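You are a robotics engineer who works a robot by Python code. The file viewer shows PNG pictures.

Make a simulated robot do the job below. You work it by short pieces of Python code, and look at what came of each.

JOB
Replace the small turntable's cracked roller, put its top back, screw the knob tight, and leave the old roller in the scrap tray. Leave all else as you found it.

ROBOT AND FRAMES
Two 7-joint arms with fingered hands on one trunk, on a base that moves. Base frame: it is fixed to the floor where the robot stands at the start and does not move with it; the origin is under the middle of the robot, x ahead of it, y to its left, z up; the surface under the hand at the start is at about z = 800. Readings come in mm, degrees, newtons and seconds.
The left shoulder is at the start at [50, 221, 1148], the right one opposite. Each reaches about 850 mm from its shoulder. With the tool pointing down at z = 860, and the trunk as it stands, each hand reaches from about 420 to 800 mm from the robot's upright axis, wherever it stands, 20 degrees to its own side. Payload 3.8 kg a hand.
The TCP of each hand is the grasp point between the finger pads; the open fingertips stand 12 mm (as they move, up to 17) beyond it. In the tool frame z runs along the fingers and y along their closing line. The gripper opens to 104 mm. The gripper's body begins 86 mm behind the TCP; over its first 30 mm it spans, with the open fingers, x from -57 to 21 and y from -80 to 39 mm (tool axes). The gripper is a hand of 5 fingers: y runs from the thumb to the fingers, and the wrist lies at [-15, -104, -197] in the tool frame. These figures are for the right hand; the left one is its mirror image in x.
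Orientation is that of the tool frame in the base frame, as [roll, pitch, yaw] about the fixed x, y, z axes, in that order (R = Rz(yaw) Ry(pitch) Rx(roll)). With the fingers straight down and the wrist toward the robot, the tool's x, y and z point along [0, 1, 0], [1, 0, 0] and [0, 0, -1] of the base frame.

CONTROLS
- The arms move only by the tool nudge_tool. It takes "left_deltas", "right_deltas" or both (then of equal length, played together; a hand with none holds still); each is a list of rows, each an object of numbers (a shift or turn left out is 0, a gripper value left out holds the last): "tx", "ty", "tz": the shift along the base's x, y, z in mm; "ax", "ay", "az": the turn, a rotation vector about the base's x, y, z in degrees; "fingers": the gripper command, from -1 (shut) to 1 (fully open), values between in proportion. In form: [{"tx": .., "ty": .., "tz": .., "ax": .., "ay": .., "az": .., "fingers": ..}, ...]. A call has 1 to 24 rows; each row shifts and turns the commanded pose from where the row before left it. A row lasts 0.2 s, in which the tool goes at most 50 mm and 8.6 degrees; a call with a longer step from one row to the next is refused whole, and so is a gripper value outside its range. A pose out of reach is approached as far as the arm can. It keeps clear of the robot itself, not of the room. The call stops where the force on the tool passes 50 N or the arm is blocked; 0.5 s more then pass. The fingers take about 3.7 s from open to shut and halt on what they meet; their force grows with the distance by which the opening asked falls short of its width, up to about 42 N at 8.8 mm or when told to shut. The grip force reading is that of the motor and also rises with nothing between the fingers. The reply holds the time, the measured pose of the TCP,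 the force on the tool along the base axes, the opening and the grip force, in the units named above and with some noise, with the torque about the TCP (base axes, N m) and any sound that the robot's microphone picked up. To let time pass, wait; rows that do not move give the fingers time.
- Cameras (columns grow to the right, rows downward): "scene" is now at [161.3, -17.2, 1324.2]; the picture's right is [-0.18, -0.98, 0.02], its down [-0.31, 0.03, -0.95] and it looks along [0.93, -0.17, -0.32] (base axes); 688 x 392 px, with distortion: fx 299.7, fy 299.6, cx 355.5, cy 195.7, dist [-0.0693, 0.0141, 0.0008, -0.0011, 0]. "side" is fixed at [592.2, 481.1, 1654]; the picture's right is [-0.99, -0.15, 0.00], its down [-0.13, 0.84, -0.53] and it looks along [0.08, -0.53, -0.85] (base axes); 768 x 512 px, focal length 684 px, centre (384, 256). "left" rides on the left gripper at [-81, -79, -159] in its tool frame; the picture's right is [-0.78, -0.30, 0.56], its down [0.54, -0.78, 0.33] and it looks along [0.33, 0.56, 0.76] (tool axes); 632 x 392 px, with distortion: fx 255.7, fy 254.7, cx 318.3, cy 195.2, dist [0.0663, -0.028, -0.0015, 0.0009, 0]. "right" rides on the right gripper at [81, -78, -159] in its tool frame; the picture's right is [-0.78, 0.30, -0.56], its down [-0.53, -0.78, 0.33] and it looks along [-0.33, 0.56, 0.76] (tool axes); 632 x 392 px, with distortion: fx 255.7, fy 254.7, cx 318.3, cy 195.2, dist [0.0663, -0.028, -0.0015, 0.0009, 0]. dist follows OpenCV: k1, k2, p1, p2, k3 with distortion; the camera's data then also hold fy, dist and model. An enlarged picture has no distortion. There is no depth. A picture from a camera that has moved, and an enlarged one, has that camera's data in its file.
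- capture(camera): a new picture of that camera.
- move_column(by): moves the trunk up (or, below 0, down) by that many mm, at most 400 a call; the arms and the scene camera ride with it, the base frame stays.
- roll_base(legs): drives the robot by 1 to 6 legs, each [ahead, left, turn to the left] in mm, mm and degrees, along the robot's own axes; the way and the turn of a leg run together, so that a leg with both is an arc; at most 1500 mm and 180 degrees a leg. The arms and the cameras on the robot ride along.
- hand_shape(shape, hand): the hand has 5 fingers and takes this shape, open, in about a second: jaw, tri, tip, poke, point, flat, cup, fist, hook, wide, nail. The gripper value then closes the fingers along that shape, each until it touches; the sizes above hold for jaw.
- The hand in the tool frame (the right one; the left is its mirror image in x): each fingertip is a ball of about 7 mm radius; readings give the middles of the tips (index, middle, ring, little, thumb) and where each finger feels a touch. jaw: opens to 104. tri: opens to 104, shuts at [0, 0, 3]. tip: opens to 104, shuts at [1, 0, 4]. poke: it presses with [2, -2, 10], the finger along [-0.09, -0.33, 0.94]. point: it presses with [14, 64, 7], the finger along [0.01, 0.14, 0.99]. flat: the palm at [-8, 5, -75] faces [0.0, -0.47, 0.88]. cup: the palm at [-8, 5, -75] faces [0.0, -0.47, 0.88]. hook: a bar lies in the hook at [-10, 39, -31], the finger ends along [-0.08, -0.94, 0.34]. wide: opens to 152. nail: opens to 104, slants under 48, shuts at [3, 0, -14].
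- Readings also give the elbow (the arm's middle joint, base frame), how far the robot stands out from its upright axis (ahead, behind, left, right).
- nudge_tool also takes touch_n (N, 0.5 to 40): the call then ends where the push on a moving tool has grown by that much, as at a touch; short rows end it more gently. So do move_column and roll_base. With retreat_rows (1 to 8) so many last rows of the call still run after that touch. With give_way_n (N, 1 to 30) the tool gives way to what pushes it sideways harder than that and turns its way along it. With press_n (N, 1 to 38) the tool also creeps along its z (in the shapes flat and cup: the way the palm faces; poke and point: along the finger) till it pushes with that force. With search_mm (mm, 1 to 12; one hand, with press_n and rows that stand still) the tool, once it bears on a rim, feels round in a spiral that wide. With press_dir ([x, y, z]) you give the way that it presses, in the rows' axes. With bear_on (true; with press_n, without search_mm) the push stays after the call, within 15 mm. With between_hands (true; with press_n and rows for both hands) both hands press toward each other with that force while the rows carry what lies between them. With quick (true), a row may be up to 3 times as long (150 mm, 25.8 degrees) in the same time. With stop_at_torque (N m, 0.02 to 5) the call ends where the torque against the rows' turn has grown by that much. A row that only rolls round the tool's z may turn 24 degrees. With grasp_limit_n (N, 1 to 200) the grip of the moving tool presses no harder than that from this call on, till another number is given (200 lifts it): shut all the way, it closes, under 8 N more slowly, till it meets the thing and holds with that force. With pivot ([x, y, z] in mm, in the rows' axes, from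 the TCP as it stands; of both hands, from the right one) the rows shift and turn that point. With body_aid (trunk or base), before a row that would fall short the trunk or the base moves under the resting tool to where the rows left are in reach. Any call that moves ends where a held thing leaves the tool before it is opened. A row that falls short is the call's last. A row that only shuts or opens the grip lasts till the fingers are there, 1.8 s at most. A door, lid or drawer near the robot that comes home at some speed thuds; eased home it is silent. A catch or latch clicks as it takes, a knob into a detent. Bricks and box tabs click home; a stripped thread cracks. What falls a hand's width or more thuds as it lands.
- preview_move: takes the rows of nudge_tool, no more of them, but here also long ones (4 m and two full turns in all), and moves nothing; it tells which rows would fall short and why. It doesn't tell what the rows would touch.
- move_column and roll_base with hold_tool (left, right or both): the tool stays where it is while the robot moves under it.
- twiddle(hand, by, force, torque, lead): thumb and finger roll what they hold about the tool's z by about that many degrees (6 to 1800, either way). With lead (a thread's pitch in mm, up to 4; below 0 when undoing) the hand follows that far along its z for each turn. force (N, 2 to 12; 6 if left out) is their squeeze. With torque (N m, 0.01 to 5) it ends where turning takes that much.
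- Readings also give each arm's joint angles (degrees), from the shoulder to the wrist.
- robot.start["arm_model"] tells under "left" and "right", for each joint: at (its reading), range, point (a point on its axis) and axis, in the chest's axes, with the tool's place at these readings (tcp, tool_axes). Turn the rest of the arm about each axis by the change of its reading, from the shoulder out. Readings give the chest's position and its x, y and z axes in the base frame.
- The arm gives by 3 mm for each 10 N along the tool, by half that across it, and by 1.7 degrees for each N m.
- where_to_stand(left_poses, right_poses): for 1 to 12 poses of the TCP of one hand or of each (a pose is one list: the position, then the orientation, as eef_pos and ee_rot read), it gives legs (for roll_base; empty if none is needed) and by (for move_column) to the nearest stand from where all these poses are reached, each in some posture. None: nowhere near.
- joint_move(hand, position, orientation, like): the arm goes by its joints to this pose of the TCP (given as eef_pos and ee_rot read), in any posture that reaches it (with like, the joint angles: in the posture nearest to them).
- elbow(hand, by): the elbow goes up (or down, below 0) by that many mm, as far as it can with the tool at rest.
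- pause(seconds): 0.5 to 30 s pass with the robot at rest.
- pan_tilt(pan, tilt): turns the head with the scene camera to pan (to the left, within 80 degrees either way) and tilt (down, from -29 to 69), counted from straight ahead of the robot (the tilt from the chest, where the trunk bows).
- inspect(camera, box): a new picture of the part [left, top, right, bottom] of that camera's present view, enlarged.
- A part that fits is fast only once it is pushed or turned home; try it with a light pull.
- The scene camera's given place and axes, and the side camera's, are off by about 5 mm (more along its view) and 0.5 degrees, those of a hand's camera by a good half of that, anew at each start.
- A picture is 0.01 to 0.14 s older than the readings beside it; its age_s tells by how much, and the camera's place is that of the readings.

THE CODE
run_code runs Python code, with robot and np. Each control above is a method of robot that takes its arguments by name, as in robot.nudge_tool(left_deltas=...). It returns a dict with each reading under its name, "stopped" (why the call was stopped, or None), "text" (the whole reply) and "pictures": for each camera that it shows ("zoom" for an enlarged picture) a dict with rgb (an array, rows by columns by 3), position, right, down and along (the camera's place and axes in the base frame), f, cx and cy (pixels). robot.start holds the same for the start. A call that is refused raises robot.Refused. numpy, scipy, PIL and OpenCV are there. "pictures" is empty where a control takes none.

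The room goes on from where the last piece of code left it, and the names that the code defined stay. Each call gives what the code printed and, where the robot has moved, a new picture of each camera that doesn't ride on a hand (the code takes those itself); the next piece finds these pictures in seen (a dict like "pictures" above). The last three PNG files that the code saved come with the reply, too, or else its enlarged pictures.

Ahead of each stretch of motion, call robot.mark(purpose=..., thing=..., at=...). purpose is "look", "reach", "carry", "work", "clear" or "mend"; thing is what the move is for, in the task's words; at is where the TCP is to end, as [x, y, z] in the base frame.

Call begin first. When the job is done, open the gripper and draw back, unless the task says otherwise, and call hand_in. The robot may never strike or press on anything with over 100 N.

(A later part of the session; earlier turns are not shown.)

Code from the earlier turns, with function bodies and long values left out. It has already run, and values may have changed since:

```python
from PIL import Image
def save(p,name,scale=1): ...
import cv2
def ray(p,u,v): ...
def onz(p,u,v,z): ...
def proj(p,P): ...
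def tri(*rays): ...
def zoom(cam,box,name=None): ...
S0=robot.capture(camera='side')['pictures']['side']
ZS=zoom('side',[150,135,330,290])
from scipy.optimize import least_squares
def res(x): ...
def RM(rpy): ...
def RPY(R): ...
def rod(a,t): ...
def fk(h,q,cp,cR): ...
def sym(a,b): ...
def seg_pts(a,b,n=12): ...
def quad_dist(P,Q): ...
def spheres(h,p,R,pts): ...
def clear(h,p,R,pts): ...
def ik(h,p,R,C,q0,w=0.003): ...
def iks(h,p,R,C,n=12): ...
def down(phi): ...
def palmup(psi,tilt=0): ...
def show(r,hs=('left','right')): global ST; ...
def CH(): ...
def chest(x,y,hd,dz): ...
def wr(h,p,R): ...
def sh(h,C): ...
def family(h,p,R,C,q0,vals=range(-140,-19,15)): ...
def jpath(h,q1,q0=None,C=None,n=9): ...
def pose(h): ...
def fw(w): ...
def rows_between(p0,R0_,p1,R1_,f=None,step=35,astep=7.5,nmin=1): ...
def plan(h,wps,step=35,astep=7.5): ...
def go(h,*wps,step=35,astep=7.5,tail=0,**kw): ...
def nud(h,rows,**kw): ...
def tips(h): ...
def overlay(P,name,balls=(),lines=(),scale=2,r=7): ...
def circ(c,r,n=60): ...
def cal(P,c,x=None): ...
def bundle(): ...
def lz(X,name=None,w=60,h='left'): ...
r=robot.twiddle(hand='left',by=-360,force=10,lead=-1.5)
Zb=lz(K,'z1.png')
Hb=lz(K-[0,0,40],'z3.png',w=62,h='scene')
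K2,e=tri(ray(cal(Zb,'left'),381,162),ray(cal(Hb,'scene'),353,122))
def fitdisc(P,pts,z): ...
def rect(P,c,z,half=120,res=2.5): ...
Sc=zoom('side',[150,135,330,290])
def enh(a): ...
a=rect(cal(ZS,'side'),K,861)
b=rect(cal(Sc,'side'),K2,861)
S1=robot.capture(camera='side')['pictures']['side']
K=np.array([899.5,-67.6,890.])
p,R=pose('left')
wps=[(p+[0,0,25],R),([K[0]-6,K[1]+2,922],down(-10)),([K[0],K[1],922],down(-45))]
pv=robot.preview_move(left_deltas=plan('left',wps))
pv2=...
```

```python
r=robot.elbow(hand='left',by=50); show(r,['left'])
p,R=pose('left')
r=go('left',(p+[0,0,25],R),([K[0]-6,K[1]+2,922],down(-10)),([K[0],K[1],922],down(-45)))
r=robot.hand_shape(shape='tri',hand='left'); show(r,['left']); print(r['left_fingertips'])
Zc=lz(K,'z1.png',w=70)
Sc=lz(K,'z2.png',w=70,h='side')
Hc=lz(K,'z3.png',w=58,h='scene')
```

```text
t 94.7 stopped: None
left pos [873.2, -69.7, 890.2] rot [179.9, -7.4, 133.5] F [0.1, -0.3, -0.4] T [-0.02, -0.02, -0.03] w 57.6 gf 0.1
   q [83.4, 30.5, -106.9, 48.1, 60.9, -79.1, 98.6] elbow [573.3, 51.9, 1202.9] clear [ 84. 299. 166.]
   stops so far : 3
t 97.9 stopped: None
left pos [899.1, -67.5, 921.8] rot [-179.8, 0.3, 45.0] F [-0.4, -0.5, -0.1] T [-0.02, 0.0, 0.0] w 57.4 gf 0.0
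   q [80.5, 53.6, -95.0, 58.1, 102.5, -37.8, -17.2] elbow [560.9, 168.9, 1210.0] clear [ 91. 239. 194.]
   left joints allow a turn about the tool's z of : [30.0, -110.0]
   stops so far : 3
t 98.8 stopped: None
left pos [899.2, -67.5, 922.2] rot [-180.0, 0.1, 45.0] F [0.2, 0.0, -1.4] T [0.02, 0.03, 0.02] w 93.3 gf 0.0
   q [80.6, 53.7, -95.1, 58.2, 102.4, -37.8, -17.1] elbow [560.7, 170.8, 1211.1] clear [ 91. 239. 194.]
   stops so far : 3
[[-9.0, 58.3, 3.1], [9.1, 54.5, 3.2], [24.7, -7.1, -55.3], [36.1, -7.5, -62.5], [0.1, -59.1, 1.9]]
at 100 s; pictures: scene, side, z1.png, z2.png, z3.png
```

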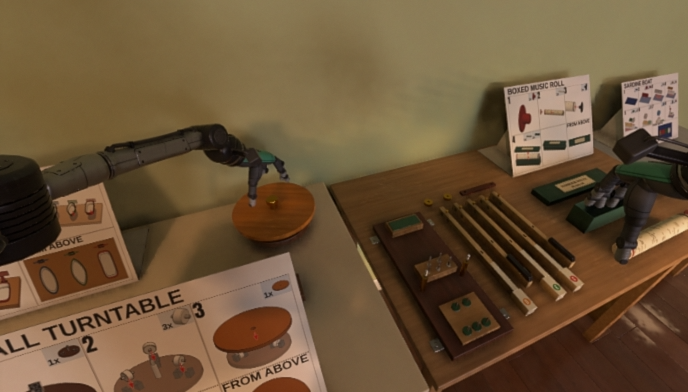

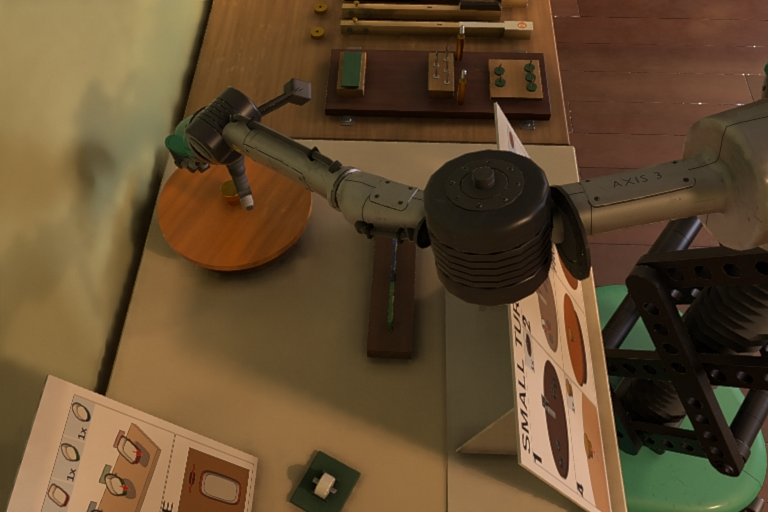

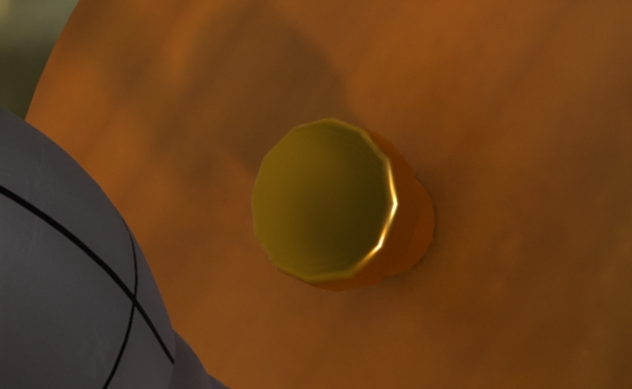

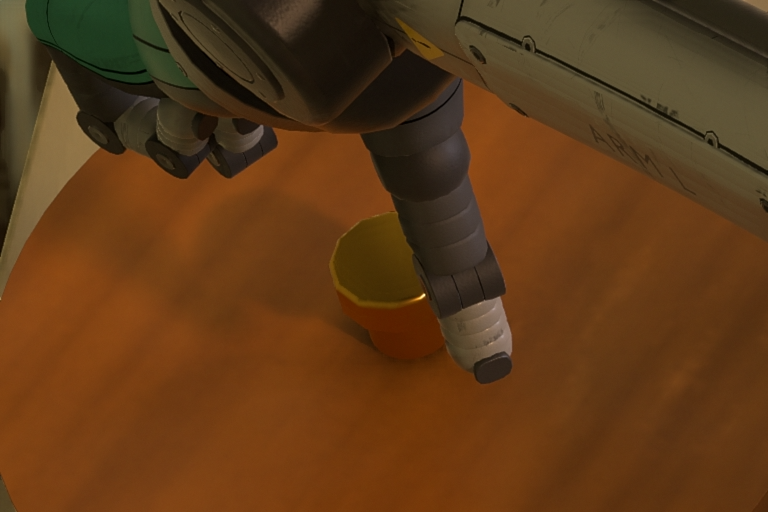

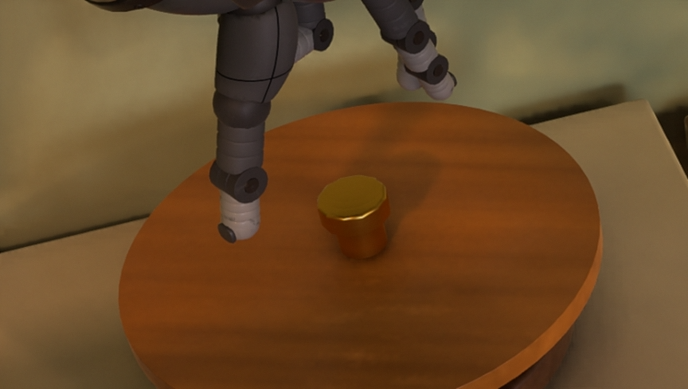

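```python
K2,e=tri(ray(cal(Zb,'left'),381,162),ray(cal(Zc,'left'),324,200),ray(cal(Hc,'scene'),352,197),ray(cal(Sc,'side'),389,259)); print(K2,e)
K=K2
robot.mark(purpose='work',thing='knob',at=[K[0],K[1],889])
r=go('left',([K[0],K[1],889],down(-45),fw(40)),step=5)
r=nud('left',[{'fingers':-1}],grasp_limit_n=22); print(r['left_fingertips'])
B0=lz([K[0]-70,K[1]-30,825],'z1.png',w=45,h='scene')
Zc=lz(K,'z2.png',w=70)
```

```text
[899.1 -67.5 889.9] [0.4543228154656929, 0.7426077526677239, 0.3798910908892343, 0.10655007890423317]
t 102.0 stopped: None
left pos [900.3, -68.7, 889.6] rot [-180.0, 0.2, 45.0] F [-0.5, 0.2, -0.5] T [-0.01, 0.03, -0.01] w 40.2 gf 0.0
   q [76.2, 50.9, -93.4, 53.8, 104.2, -35.3, -20.6] elbow [558.9, 158.0, 1192.2] clear [ 75. 232. 168.]
   left joints allow a turn about the tool's z of : [20.0, 0.0]
   stops so far : 3
t 103.8 stopped: None
left pos [900.1, -68.6, 889.4] rot [-180.0, 0.1, 45.0] F [0.7, -0.4, 0.8] T [0.01, -0.02, 0.0] w 23.0 gf 16.2
   q [76.1, 50.9, -93.4, 53.8, 104.2, -35.3, -20.6] elbow [558.9, 158.0, 1192.2] clear [ 75. 232. 167.]
   left_mean force : [0.24, -0.01, 0.4]
   left_touch : [[-6.8, 13.2, 4.2], [7.1, 11.7, 4.1], None, None, [0.0, -17.0, 4.0]]
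   right_mean force : [0.02, -0.25, -0.03]
   left joints allow a turn about the tool's z of : [20.0, 0.0]
   stops so far : 3
[[-8.3, 16.2, 4.7], [9.1, 15.9, 4.6], [25.0, -6.7, -61.2], [35.8, -8.0, -66.8], [-0.9, -21.6, 3.2]]
at 104 s; pictures: scene, side, z1.png, z2.png
```

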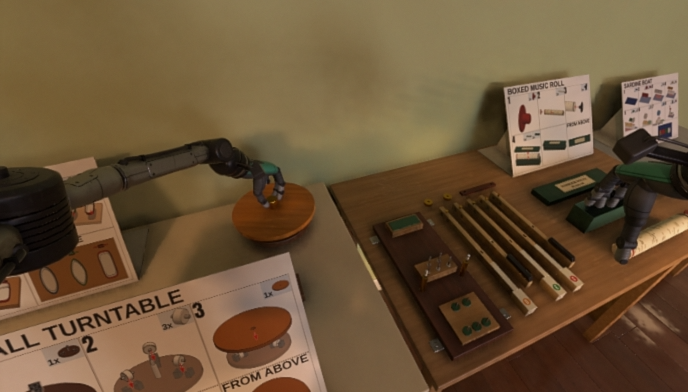

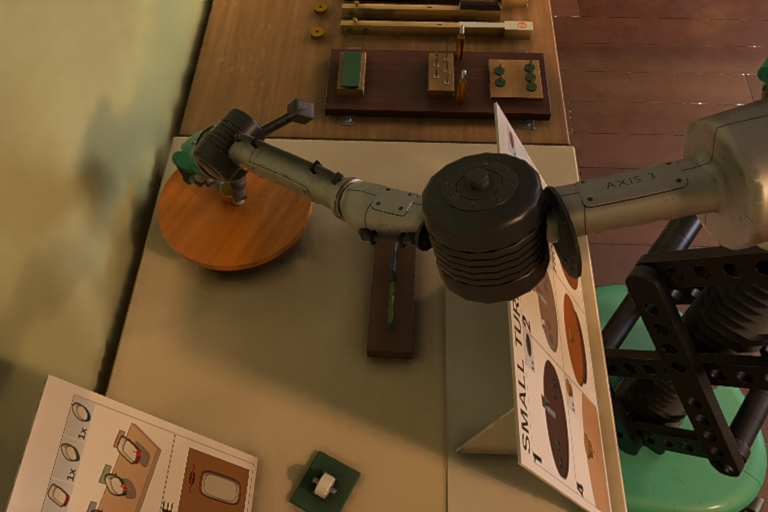

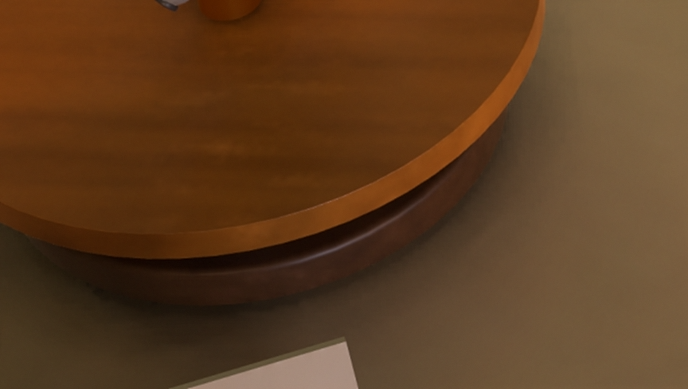

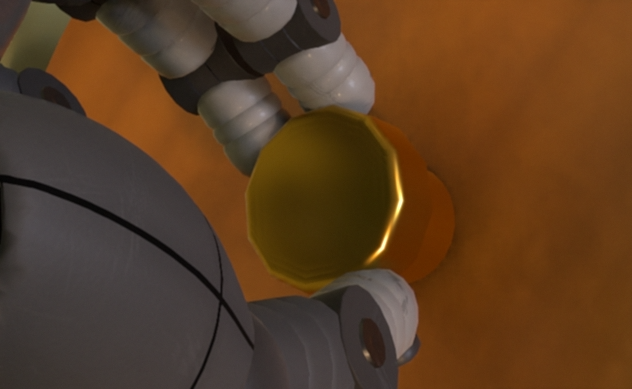

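```python
print(robot.preview_move(left_deltas=[{'az':7.5}]*12)['text'])
def piv(h,X):
    p,R=pose(h); return [float(X[0]-p[0]),float(X[1]-p[1]),0.]
r=nud('left',[{'az':5}]*6,pivot=piv('left',K),stop_at_torque=0.5)
B1=lz([K[0]-70,K[1]-30,825],None,w=45,h='scene')
Zd=lz(K,'z2.png',w=70)
Image.fromarray(np.vstack([enh(B0['rgb']),enh(B1['rgb'])])).save('z1.png')
```

```text
every row is in reach
left fingertips at the last pose, as now bent (base frame): [[918.0, -61.0, 885.0], [905.0, -50.0, 885.0], [878.0, -55.0, 950.0], [869.0, -48.0, 956.0], [885.0, -83.0, 886.0]]
t 105.5 stopped: None
left pos [901.4, -65.4, 890.1] rot [180.0, 0.0, 74.9] F [0.4, 1.0, 0.2] T [-0.02, -0.06, -0.23] w 19.1 gf 22.3
   q [86.3, 51.2, -110.3, 65.6, 67.8, -35.2, 47.4] elbow [563.3, 158.0, 1221.1] clear [101. 279. 175.]
   left_touch : [[-8.5, 11.3, 4.6], [7.7, 10.4, 2.5], None, None, [2.3, -16.6, 3.8]]
   left joints allow a turn about the tool's z of : [10.0, -70.0]
   stops so far : 3
at 106 s; pictures: scene, side, z2.png, z1.png
```

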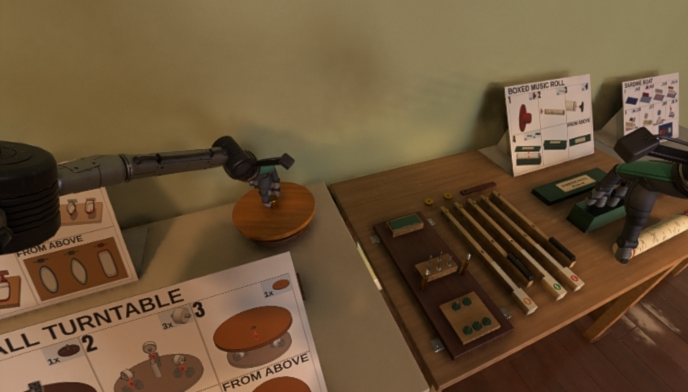

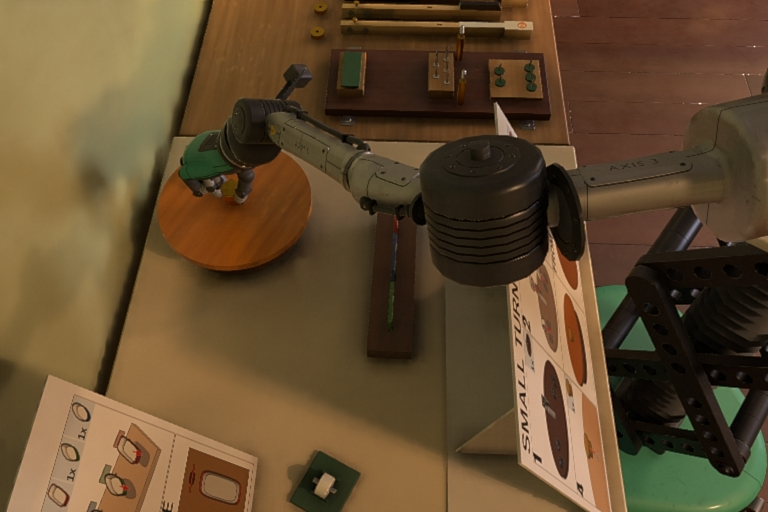

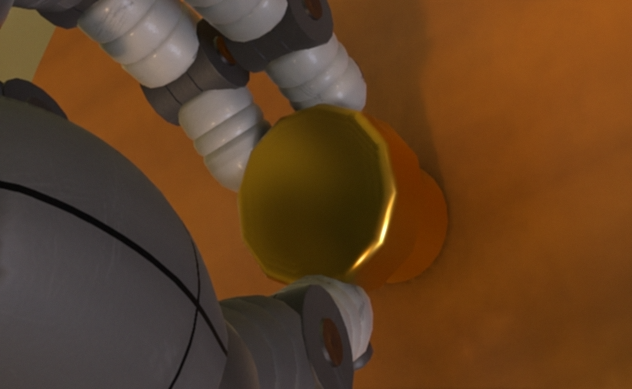

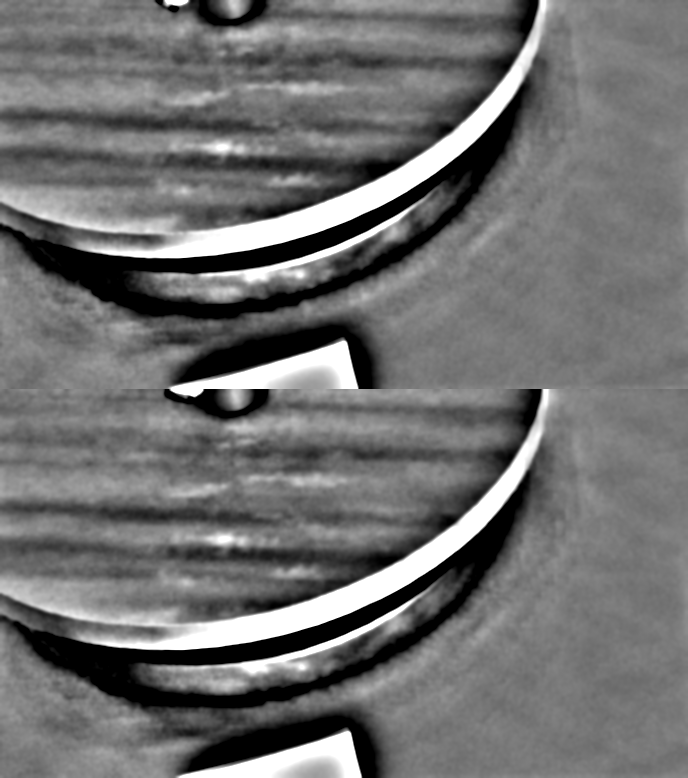

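```python
print(ST['left_fingertips'])
r=nud('left',[{'tx':-0.8,'ty':-2,'fingers':-1},{},{}],grasp_limit_n=200); print(r['left_fingertips'])
r=nud('left',[{'az':4}]*5,stop_at_torque=0.5); print(r['left_fingertips'])
B2=lz([K[0]-70,K[1]-30,825],None,w=45,h='scene')
Ze=lz(K,'z2.png',w=70)
Image.fromarray(np.vstack([enh(B1['rgb']),enh(B2['rgb'])])).save('z1.png')
Image.fromarray(np.hstack([rect(cal(P,'left'),K,890,half=24,res=8) for P in (Zc,Zd,Ze)])).save('z3.png')
```

```text
[[-9.7, 16.0, 4.2], [10.2, 14.3, 3.5], [25.9, -4.2, -66.0], [37.4, -5.2, -71.1], [5.0, -21.2, 2.0]]
t 106.6 stopped: None
left pos [899.5, -66.1, 889.5] rot [180.0, -0.1, 75.0] F [-3.1, 5.2, 0.5] T [-0.11, -0.07, -0.1] w 12.0 gf 41.8
   q [86.3, 51.4, -110.3, 66.1, 67.1, -35.5, 48.2] elbow [563.3, 158.0, 1221.1] clear [101. 280. 174.]
   left_mean force : [-2.23, 5.31, -0.05]
   left_touch : [[-8.7, 15.0, 5.1], [5.9, 2.4, 5.7], None, None, [-3.9, -14.6, 2.5]]
   right_mean force : [0.1, 0.28, 0.1]
   left joints allow a turn about the tool's z of : [10.0, -70.0]
   stops so far : 3
[[-9.4, 17.8, 3.5], [9.7, 5.0, 1.4], [25.9, -4.2, -66.0], [37.4, -5.2, -71.1], [-3.3, -19.6, 1.5]]
t 108.2 stopped: None
left pos [899.0, -69.5, 891.8] rot [179.9, 0.0, 94.3] F [-4.5, 1.4, 2.4] T [-0.05, -0.14, -0.31] w 9.1 gf 42.3
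   q [87.1, 47.3, -111.3, 66.3, 57.0, -47.9, 74.9] elbow [570.2, 138.7, 1222.5] clear [104. 294. 177.]
   left_touch : [[-10.3, 18.4, 4.8], None, None, None, [0.7, -11.8, 0.5]]
   left joints allow a turn about the tool's z of : [30.0, -50.0]
   stops so far : 3
[[-11.8, 21.5, 5.1], [9.9, -7.9, -6.7], [25.9, -4.2, -66.0], [37.4, -5.2, -71.1], [0.3, -14.8, 0.7]]
at 108 s; pictures: scene, side, z2.png, z1.png, z3.png
```

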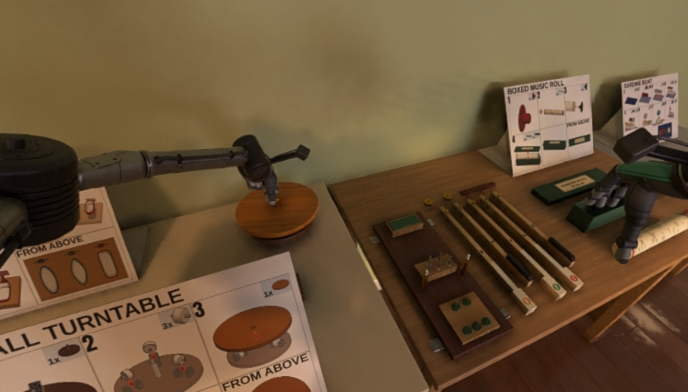

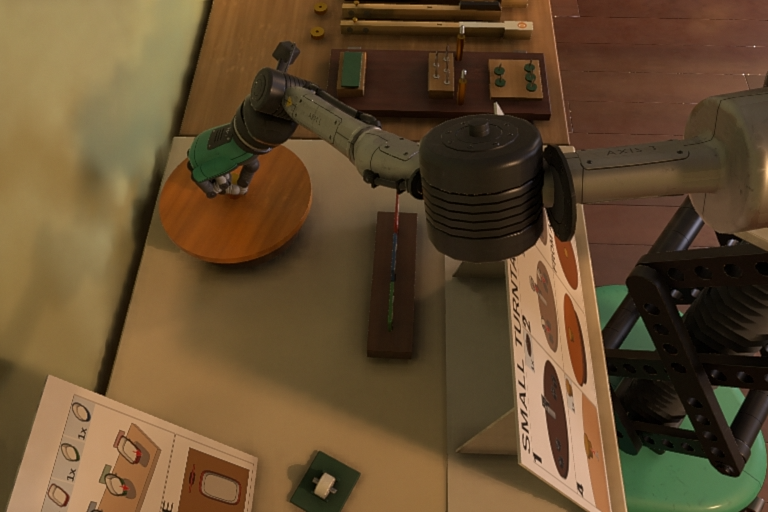

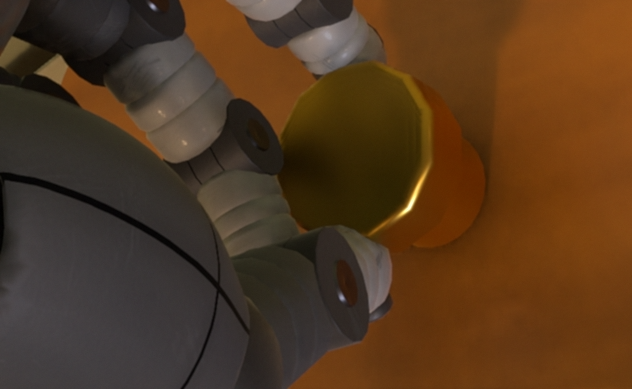

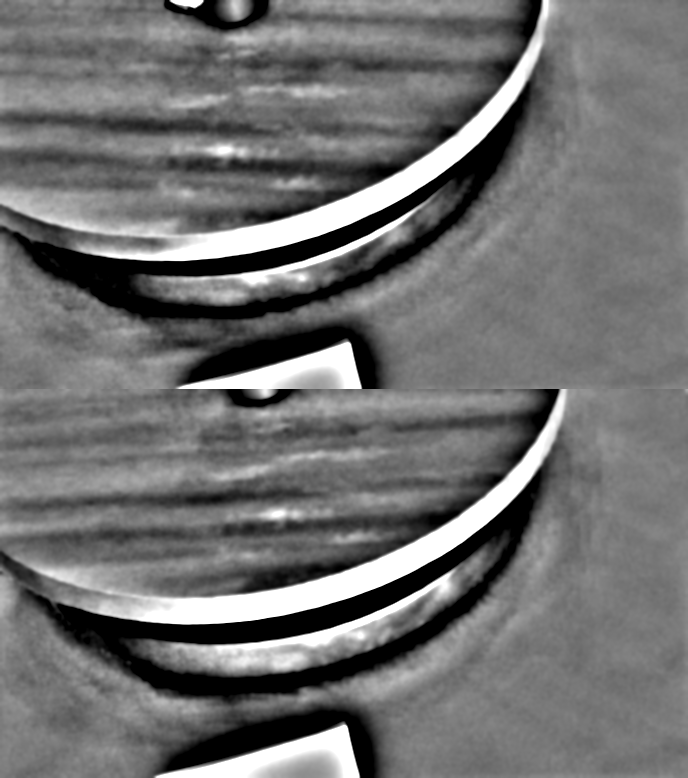

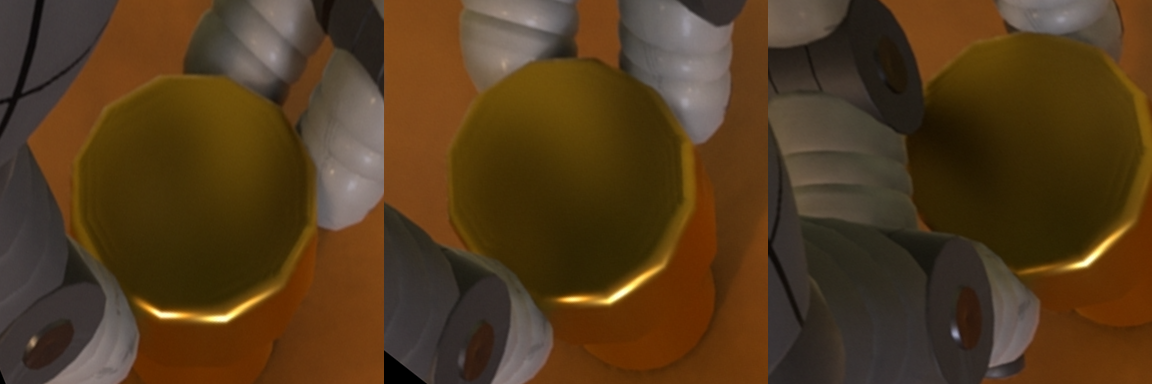

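```python
robot.mark(purpose='mend',thing='knob',at=[899,-75,890])
r=nud('left',[{'fingers':fw(52)}]); print(r['left_fingertips'])
Zf=lz(K,'z1.png',w=70)
Sf=lz(K,'z2.png',w=70,h='side')
Hf=lz(K-[0,0,30],'z3.png',w=58,h='scene')
```

```text
t 111.2 stopped: None
left pos [898.7, -71.8, 890.4] rot [179.5, 0.1, 93.8] F [0.4, 0.4, 0.1] T [0.0, -0.01, -0.02] w 52.6 gf 0.1
   q [87.0, 47.4, -111.2, 66.7, 56.3, -47.5, 75.2] elbow [570.3, 139.9, 1223.5] clear [105. 295. 177.]
   left_mean force : [-0.37, -0.22, -0.24]
   right_mean force : [0.16, -0.07, -0.01]
   left joints allow a turn about the tool's z of : [30.0, -50.0]
   stops so far : 3
[[-7.5, 34.2, 4.5], [9.2, 33.6, 4.6], [25.3, -6.3, -55.8], [35.8, -8.8, -61.2], [0.4, -34.7, 2.9]]
at 111 s; pictures: scene, side, z1.png, z2.png, z3.png
```

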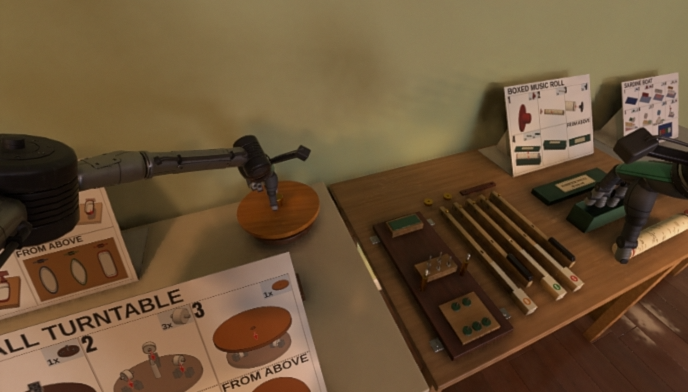

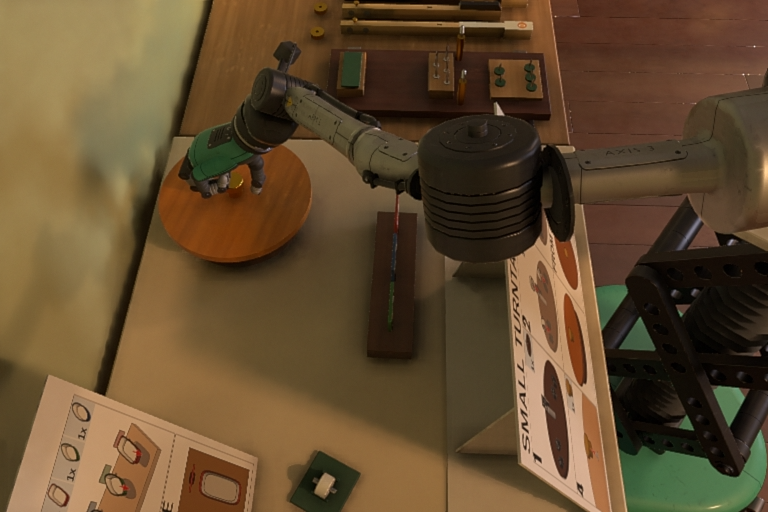

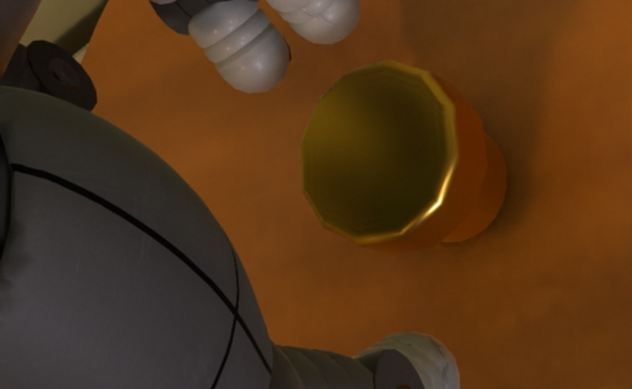

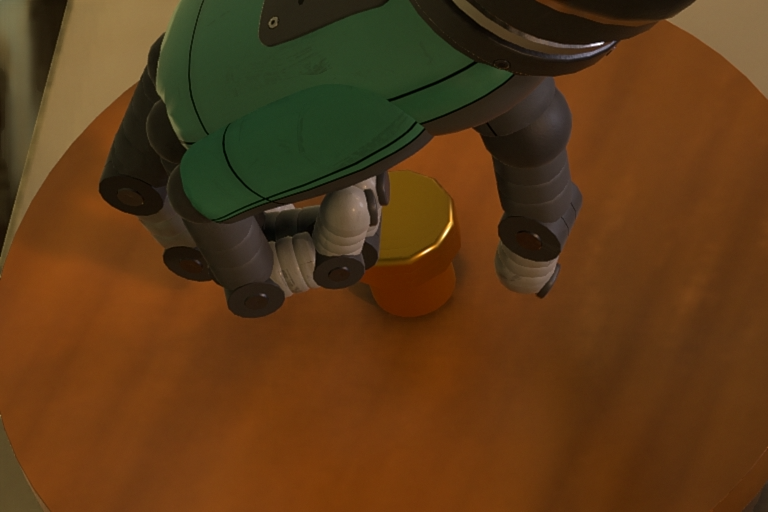

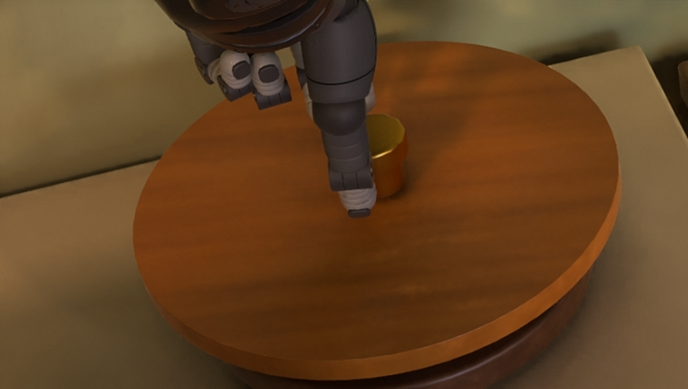

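```python
K2,e=tri(ray(cal(Zf,'left'),379.5,152.5),ray(cal(Sf,'side'),398,218)); print(K2,e,onz(cal(Zf,'left'),379.5,152.5,890))
K=onz(cal(Zf,'left'),379.5,152.5,890)
Rg=down(-45); pg=np.r_[K[:2],889.5]-Rg@[3,-1.5,0]
r=go('left',(pg,Rg,fw(42)))
p,R=pose('left'); print('knob in tool',(K-p)@R)
```

```text
[901.  -81.  889.9] [0.5608918659095185, 0.5608918659095741] [901.6 -81.  890. ]
t 113.1 stopped: None
left pos [902.4, -81.0, 889.3] rot [-179.5, -0.2, 46.1] F [0.3, -0.6, 0.9] T [-0.02, -0.02, 0.0] w 41.4 gf 0.0
   q [77.5, 48.9, -95.2, 52.9, 102.6, -35.1, -16.9] elbow [562.5, 147.7, 1195.8] clear [ 78. 246. 170.]
   left joints allow a turn about the tool's z of : [20.0, 0.0]
   stops so far : 3
knob in tool [-0.5 -0.6 -0.7]
at 113 s; pictures: scene, side
```

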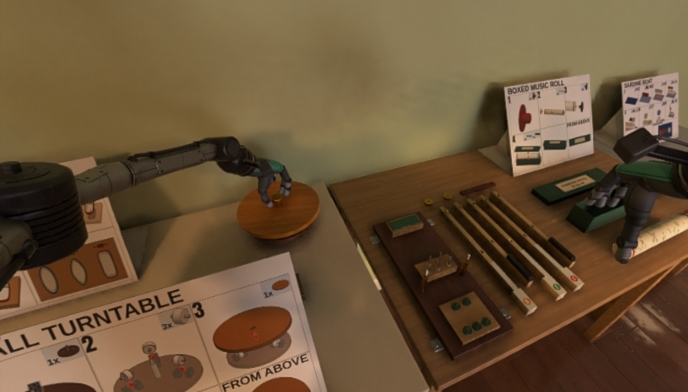

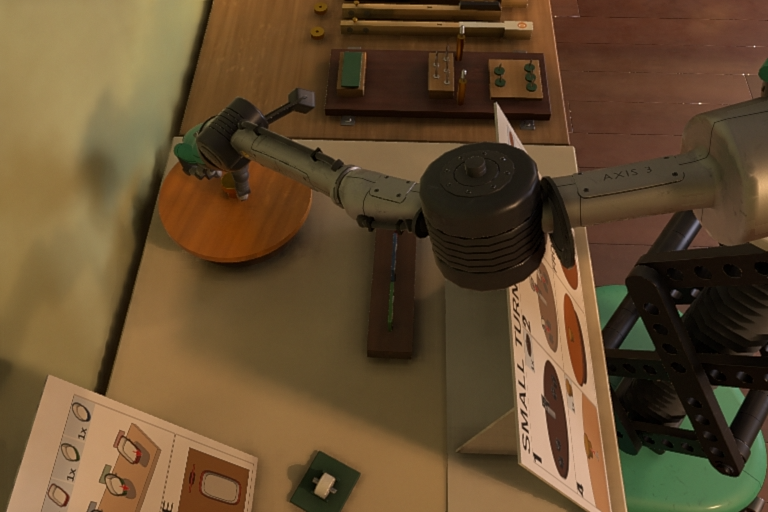

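```python
r=go('left',(pg,Rg))
p,R=pose('left'); print('knob in tool',(K-p)@R)
r=nud('left',[{'fingers':-1},{}],grasp_limit_n=20); print(r['left_fingertips'])
r=nud('left',[{'tx':-3,'ty':3}]*8,touch_n=15); print(r['left_fingertips'])
p,R=pose('left')
Zg=lz(p,'z1.png',w=70)
B3=lz([p[0]-70,p[1]-30,825],'z2.png',w=45,h='scene')
```

```text
t 113.5 stopped: None
left pos [900.1, -84.0, 888.4] rot [-179.9, -0.3, 45.1] F [0.0, 0.1, 1.2] T [-0.02, 0.0, -0.01] w 41.4 gf 0.0
   q [77.2, 49.0, -95.0, 53.5, 102.6, -34.7, -17.8] elbow [562.1, 148.9, 1193.4] clear [ 78. 248. 166.]
   left joints allow a turn about the tool's z of : [20.0, 0.0]
   stops so far : 3
knob in tool [ 3.2 -1.1 -1.6]
t 115.3 stopped: None
left pos [900.2, -83.7, 888.5] rot [-179.9, -0.3, 45.1] F [-1.7, -0.1, -0.9] T [0.03, -0.01, -0.01] w 23.4 gf 14.1
   q [77.2, 49.0, -95.0, 53.5, 102.6, -34.7, -17.8] elbow [562.1, 148.9, 1193.4] clear [ 78. 248. 166.]
   left_mean force : [0.04, 0.0, 0.23]
   left_touch : [[-5.9, 11.4, 3.8], [5.7, 15.0, 3.8], None, None, [0.0, -15.4, 3.5]]
   right_mean force : [-0.06, 0.16, -0.17]
   left joints allow a turn about the tool's z of : [20.0, 0.0]
   stops so far : 3
[[-8.4, 15.1, 3.1], [9.7, 17.9, 4.4], [24.5, -6.9, -62.2], [36.5, -7.1, -66.8], [0.1, -22.1, 2.6]]
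t 117.3 stopped: None
left pos [879.0, -63.6, 889.6] rot [179.9, 0.0, 45.1] F [3.8, -3.9, 0.4] T [-0.07, -0.05, -0.04] w 21.0 gf 19.7
   q [79.4, 56.8, -99.3, 64.7, 100.5, -31.7, -13.0] elbow [550.9, 184.6, 1202.1] clear [ 86. 235. 155.]
   left_touch : [[-7.1, 12.2, 3.8], [7.7, 16.1, 4.2], None, None, [1.0, -15.1, 2.6]]
   left joints allow a turn about the tool's z of : [40.0, 0.0]
   the trunk leant on something, up to 4 N : 
   stops so far : 3
[[-10.4, 15.7, 3.8], [9.0, 19.6, 4.0], [25.7, -4.7, -65.2], [37.0, -5.7, -70.8], [0.7, -20.1, 1.0]]
at 117 s; pictures: scene, side, z1.png, z2.png
```

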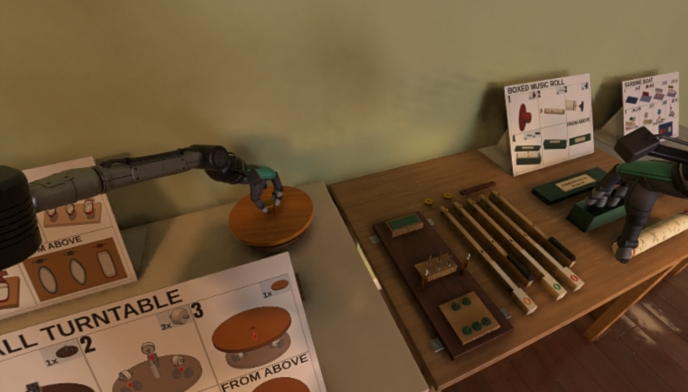

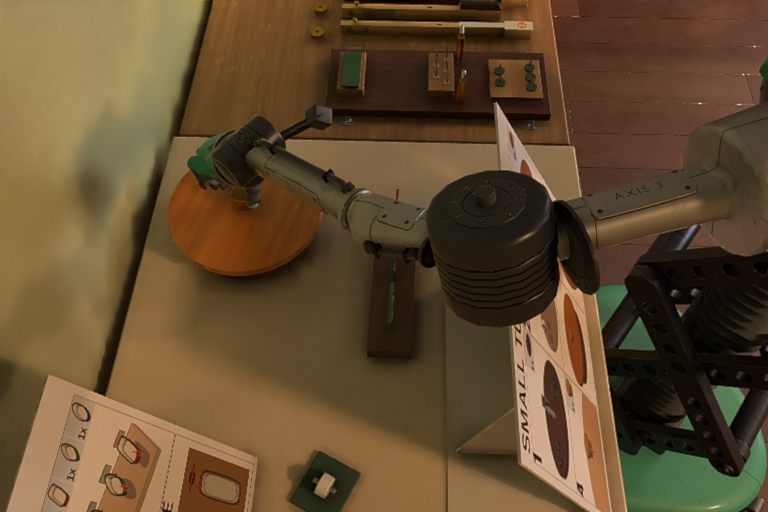

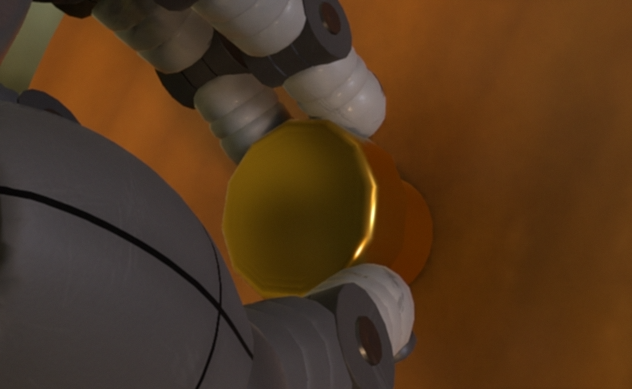

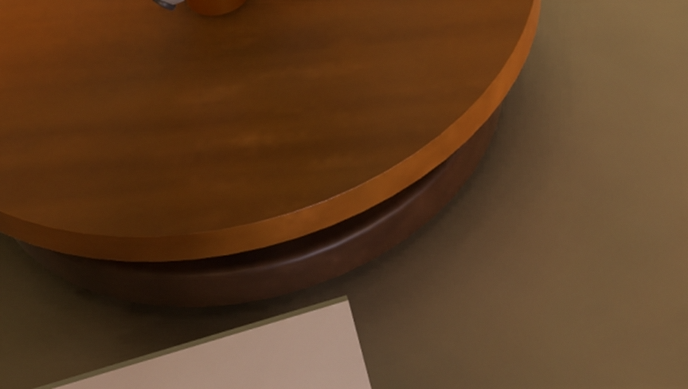

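```python
print(ST['text'])
zoom('side',[560,200,768,512],'z1.png')
Rp=robot.capture(camera='right')['pictures']['right']; save(Rp,'z2.png',2)
```

```text
clock: 117.3
left_eef_pos: [879.0, -63.6, 889.6]
left_ee_rot: [179.9, 0.0, 45.1]
left_wrist_force: [3.8, -3.9, 0.4]
left_ft_torque: [-0.07, -0.05, -0.04]
left_grip_width: 21.0
left_gripper_force: 19.7
left_shape: tri
left_fingertips: [[-10.4, 15.7, 3.8], [9.0, 19.6, 4.0], [25.7, -4.7, -65.2], [37.0, -5.7, -70.8], [0.7, -20.1, 1.0]]
left_touch: [[-7.1, 12.2, 3.8], [7.7, 16.1, 4.2], -, -, [1.0, -15.1, 2.6]]
left_joint angles: [79.4, 56.8, -99.3, 64.7, 100.5, -31.7, -13.0]
left_elbow: [550.9, 184.6, 1202.1]
right_eef_pos: [463.1, -571.6, 1080.3]
right_ee_rot: [-179.8, -0.1, 60.4]
right_wrist_force: [0.4, -0.5, -0.1]
right_ft_torque: [0.01, 0.0, 0.01]
right_grip_width: 103.8
right_gripper_force: 0.1
right_shape: jaw
right_fingertips: [[5.5, 58.6, 3.0], [-10.5, 59.4, 3.9], [-27.5, 58.7, -0.1], [-42.4, 56.9, -19.1], [0.7, -59.2, 1.8]]
right_joint angles: [58.1, 64.8, -46.2, 117.8, -123.5, 80.5, -135.2]
right_elbow: [56.3, -594.5, 1187.9]
left joints allow a turn about the tool's z of: [40.0, 0.0]
the trunk leant on something, up to 4 N
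trunk travel left (down, up): [-326.0, 130.0]
robot x, y, heading: [157.2, -105.9, -29.7]
stands out: [667.0, 337.0, 506.0, 554.0]
chest position: [141.5, -99.6, 1254.4]
chest axes: [[0.8687, -0.493, -0.048], [0.4935, 0.8697, 0.0003], [0.0416, -0.024, 0.9988]]
head pan, tilt: [14.9, 37.9]
stops so far: 3
at 117 s; pictures: z1.png, z2.png
```

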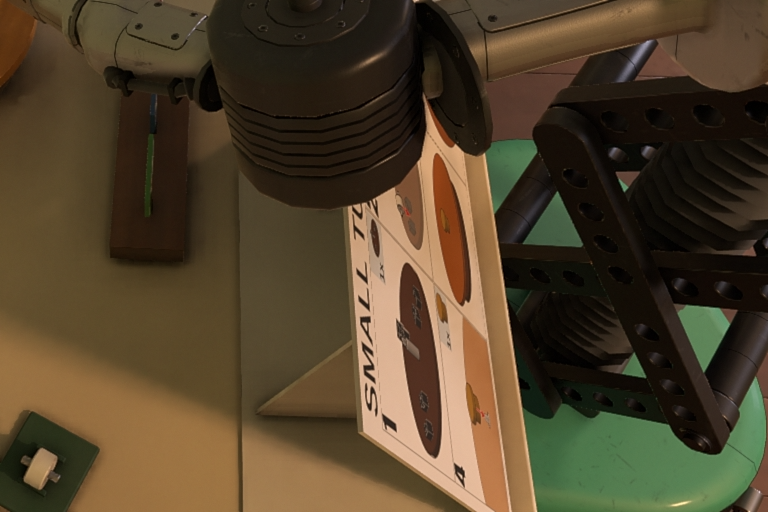

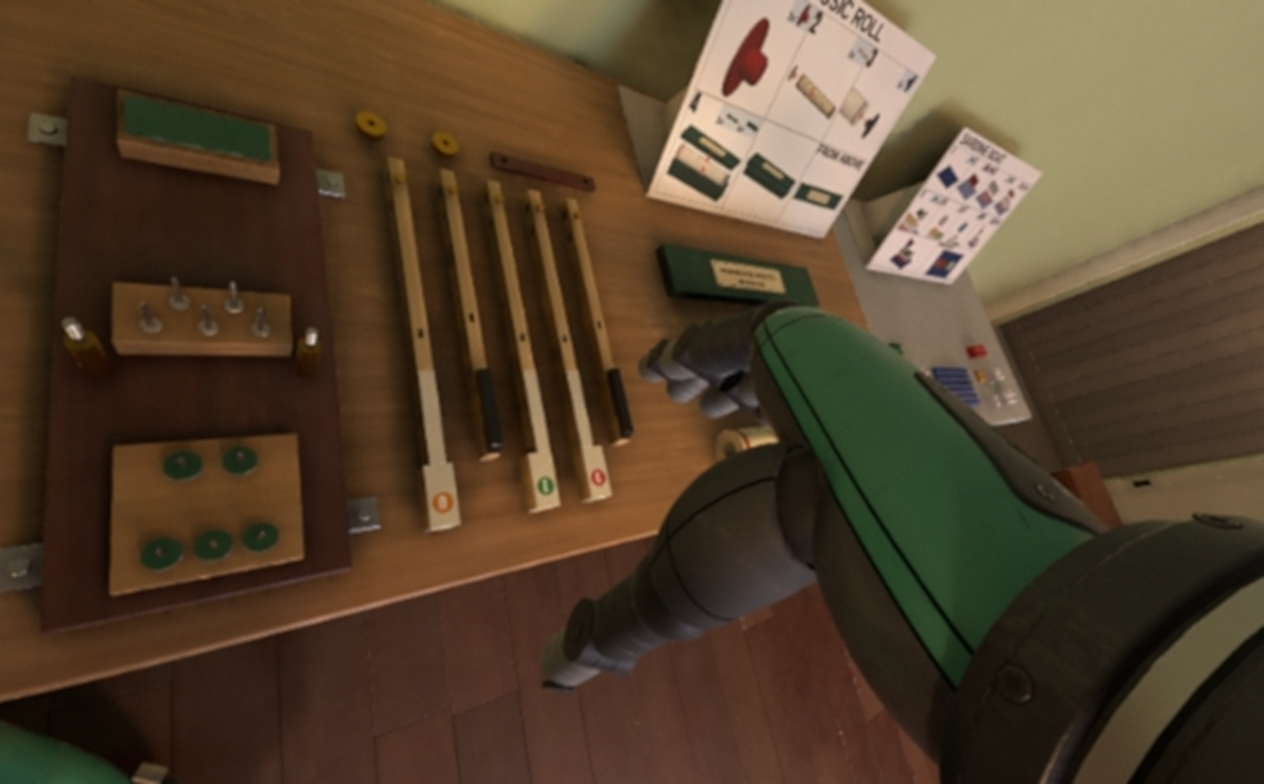

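```python
K=onz(cal(Zg,'left'),299,206,890); print(K)
robot.mark(purpose='work',thing='knob',at=[K[0],K[1],887])
r=nud('left',[{'tx':0.8,'ty':-0.8,'fingers':-1},{},{},{}],grasp_limit_n=28,press_n=12); print(r['left_fingertips'])
r=nud('left',[{'az':4}]*7,pivot=piv('left',K),press_n=12); print(r['left_fingertips'])
B4=lz([p[0]-70,p[1]-30,825],None,w=45,h='scene')
Zh=lz(K,'z2.png',w=70)
Image.fromarray(np.vstack([enh(B3['rgb']),enh(B4['rgb'])])).save('z1.png')
Image.fromarray(np.hstack([rect(cal(P,'left'),K,890,half=24,res=8) for P in (Zg,Zh)])).save('z3.png')
```

```text
[881.9 -61.2 890. ]
t 118.3 stopped: None
left pos [878.7, -63.8, 886.4] rot [179.6, 0.0, 45.3] F [2.2, -3.1, 12.1] T [-0.06, -0.05, -0.03] w 20.6 gf 27.8
   q [78.8, 56.3, -98.8, 63.9, 100.8, -31.4, -13.5] elbow [553.8, 185.2, 1202.6] clear [ 85. 233. 155.]
   left_mean force : [2.22, -3.09, 10.56]
   left_touch : [[-6.8, 12.5, 3.7], [7.9, 15.1, 4.5], None, None, [1.5, -14.7, 3.5]]
   right_mean force : [0.13, 0.02, -0.1]
   left joints allow a turn about the tool's z of : [30.0, 0.0]
   stops so far : 3
[[-9.1, 14.8, 4.2], [10.0, 18.4, 3.1], [25.7, -4.7, -65.2], [37.0, -5.7, -70.8], [-0.1, -19.4, 1.6]]
t 120.3 stopped: None
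left pos [881.3, -63.3, 887.2] rot [179.2, 0.5, 73.1] F [5.7, -0.5, 12.1] T [-0.04, -0.05, 0.04] w 20.9 gf 28.0
   q [83.8, 56.0, -106.3, 72.7, 61.9, -35.7, 49.9] elbow [558.7, 182.1, 1216.5] clear [ 97. 276. 161.]
   left_touch : [[-5.6, 13.0, 4.1], [8.3, 12.6, 2.6], None, None, [-6.1, -13.7, 2.0]]
   left joints allow a turn about the tool's z of : [10.0, -90.0]
   stops so far : 3
[[-8.2, 16.1, 4.4], [9.3, 16.5, 3.3], [25.7, -4.7, -65.2], [37.0, -5.7, -70.8], [-9.0, -17.8, 1.6]]
at 120 s; pictures: scene, side, z2.png, z1.png, z3.png
```

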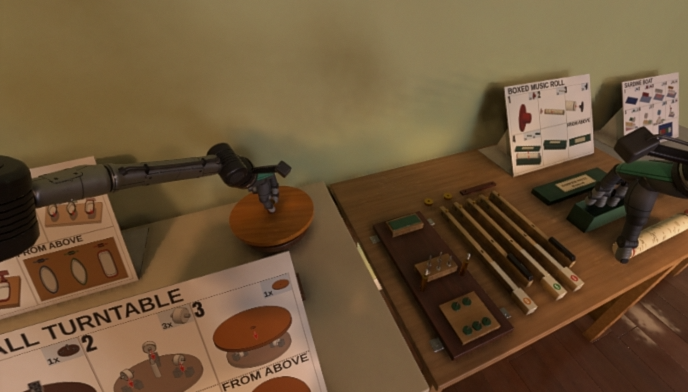

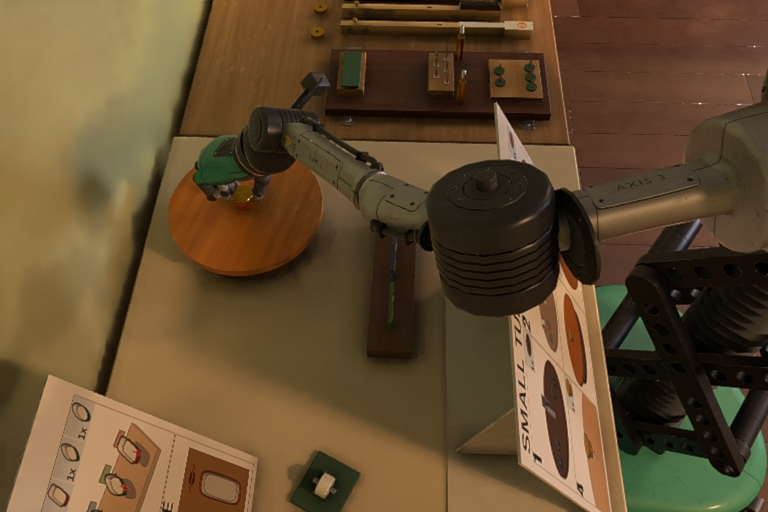

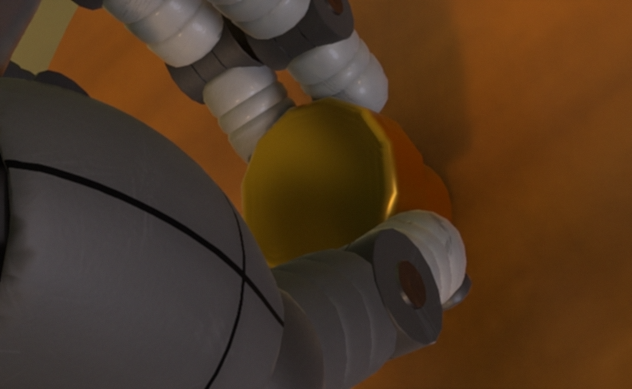

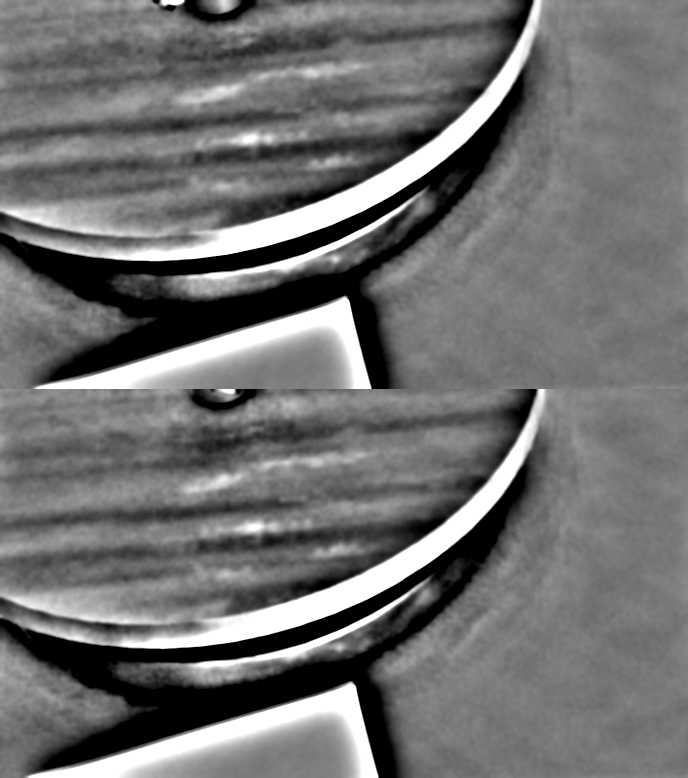

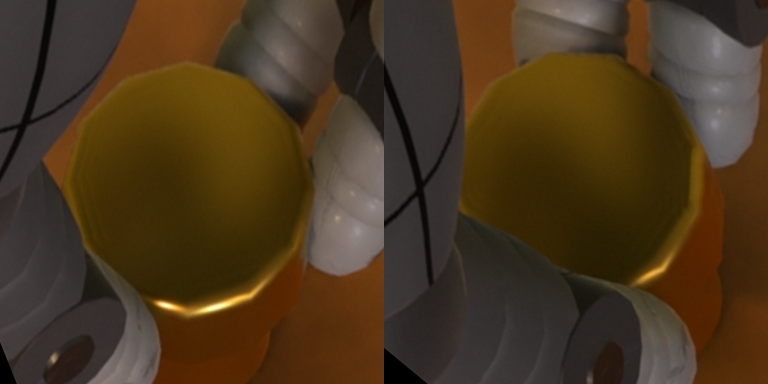

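```python
K=np.array([882.3,-61.3,890.])
r=nud('left',[{'tz':1.5,'tx':0.6,'fingers':-1},{'tz':1.5,'tx':0.4}],grasp_limit_n=8); print(r['left_fingertips'])
print(robot.preview_move(left_deltas=[{'az':8}]*9+[{'az':-12}]*10)['text'])
r=nud('left',[{'az':8}]*9+[{},{}],pivot=piv('left',K)); print(r['left_fingertips'])
Zh=lz(K,'z1.png',w=70)
Hh=lz(K,'z2.png',w=40,h='scene')
```

```text
t 121.2 stopped: None
left pos [880.2, -65.5, 887.1] rot [179.7, 0.3, 73.1] F [2.2, -3.3, 6.7] T [-0.02, -0.07, 0.04] w 22.7 gf 8.4
   q [83.7, 55.6, -106.0, 72.5, 62.3, -36.5, 49.6] elbow [559.1, 178.2, 1217.4] clear [ 97. 281. 161.]
   left_touch : [[-5.7, 11.2, 3.4], [7.3, 15.3, 4.0], None, None, [0.7, -16.0, 3.1]]
   left joints allow a turn about the tool's z of : [10.0, -90.0]
   stops so far : 3
[[-8.7, 14.2, 4.0], [8.1, 19.8, 4.5], [24.6, -4.0, -65.0], [37.0, -5.7, -70.8], [-0.3, -21.1, 2.9]]
every row is in reach
left fingertips at the last pose, as now bent (base frame): [[877.0, -78.0, 877.0], [894.0, -76.0, 877.0], [900.0, -48.0, 946.0], [910.0, -42.0, 952.0], [869.0, -43.0, 878.0]]
t 123.7 stopped: None
left pos [885.5, -61.5, 886.1] rot [-180.0, 0.2, 144.8] F [2.5, -2.3, 9.2] T [0.01, -0.02, -0.06] w 23.0 gf 7.8
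   q [80.0, 31.2, -99.4, 46.0, 56.2, -80.2, 109.1] elbow [571.5, 56.6, 1190.5] clear [ 70. 287. 170.]
   left_mean force : [2.22, -1.15, 9.78]
   left_touch : [[-6.1, 9.8, 4.1], [7.7, 14.4, 3.7], None, None, [1.5, -16.6, 3.3]]
   right_mean force : [0.24, 0.08, 0.02]
   left joints allow a turn about the tool's z of : [80.0, -10.0]
   stops so far : 3
[[-8.7, 14.2, 4.0], [9.0, 19.0, 3.3], [24.6, -4.0, -65.0], [37.0, -5.7, -70.8], [0.3, -22.1, 3.3]]
at 124 s; pictures: scene, side, z1.png, z2.png
```

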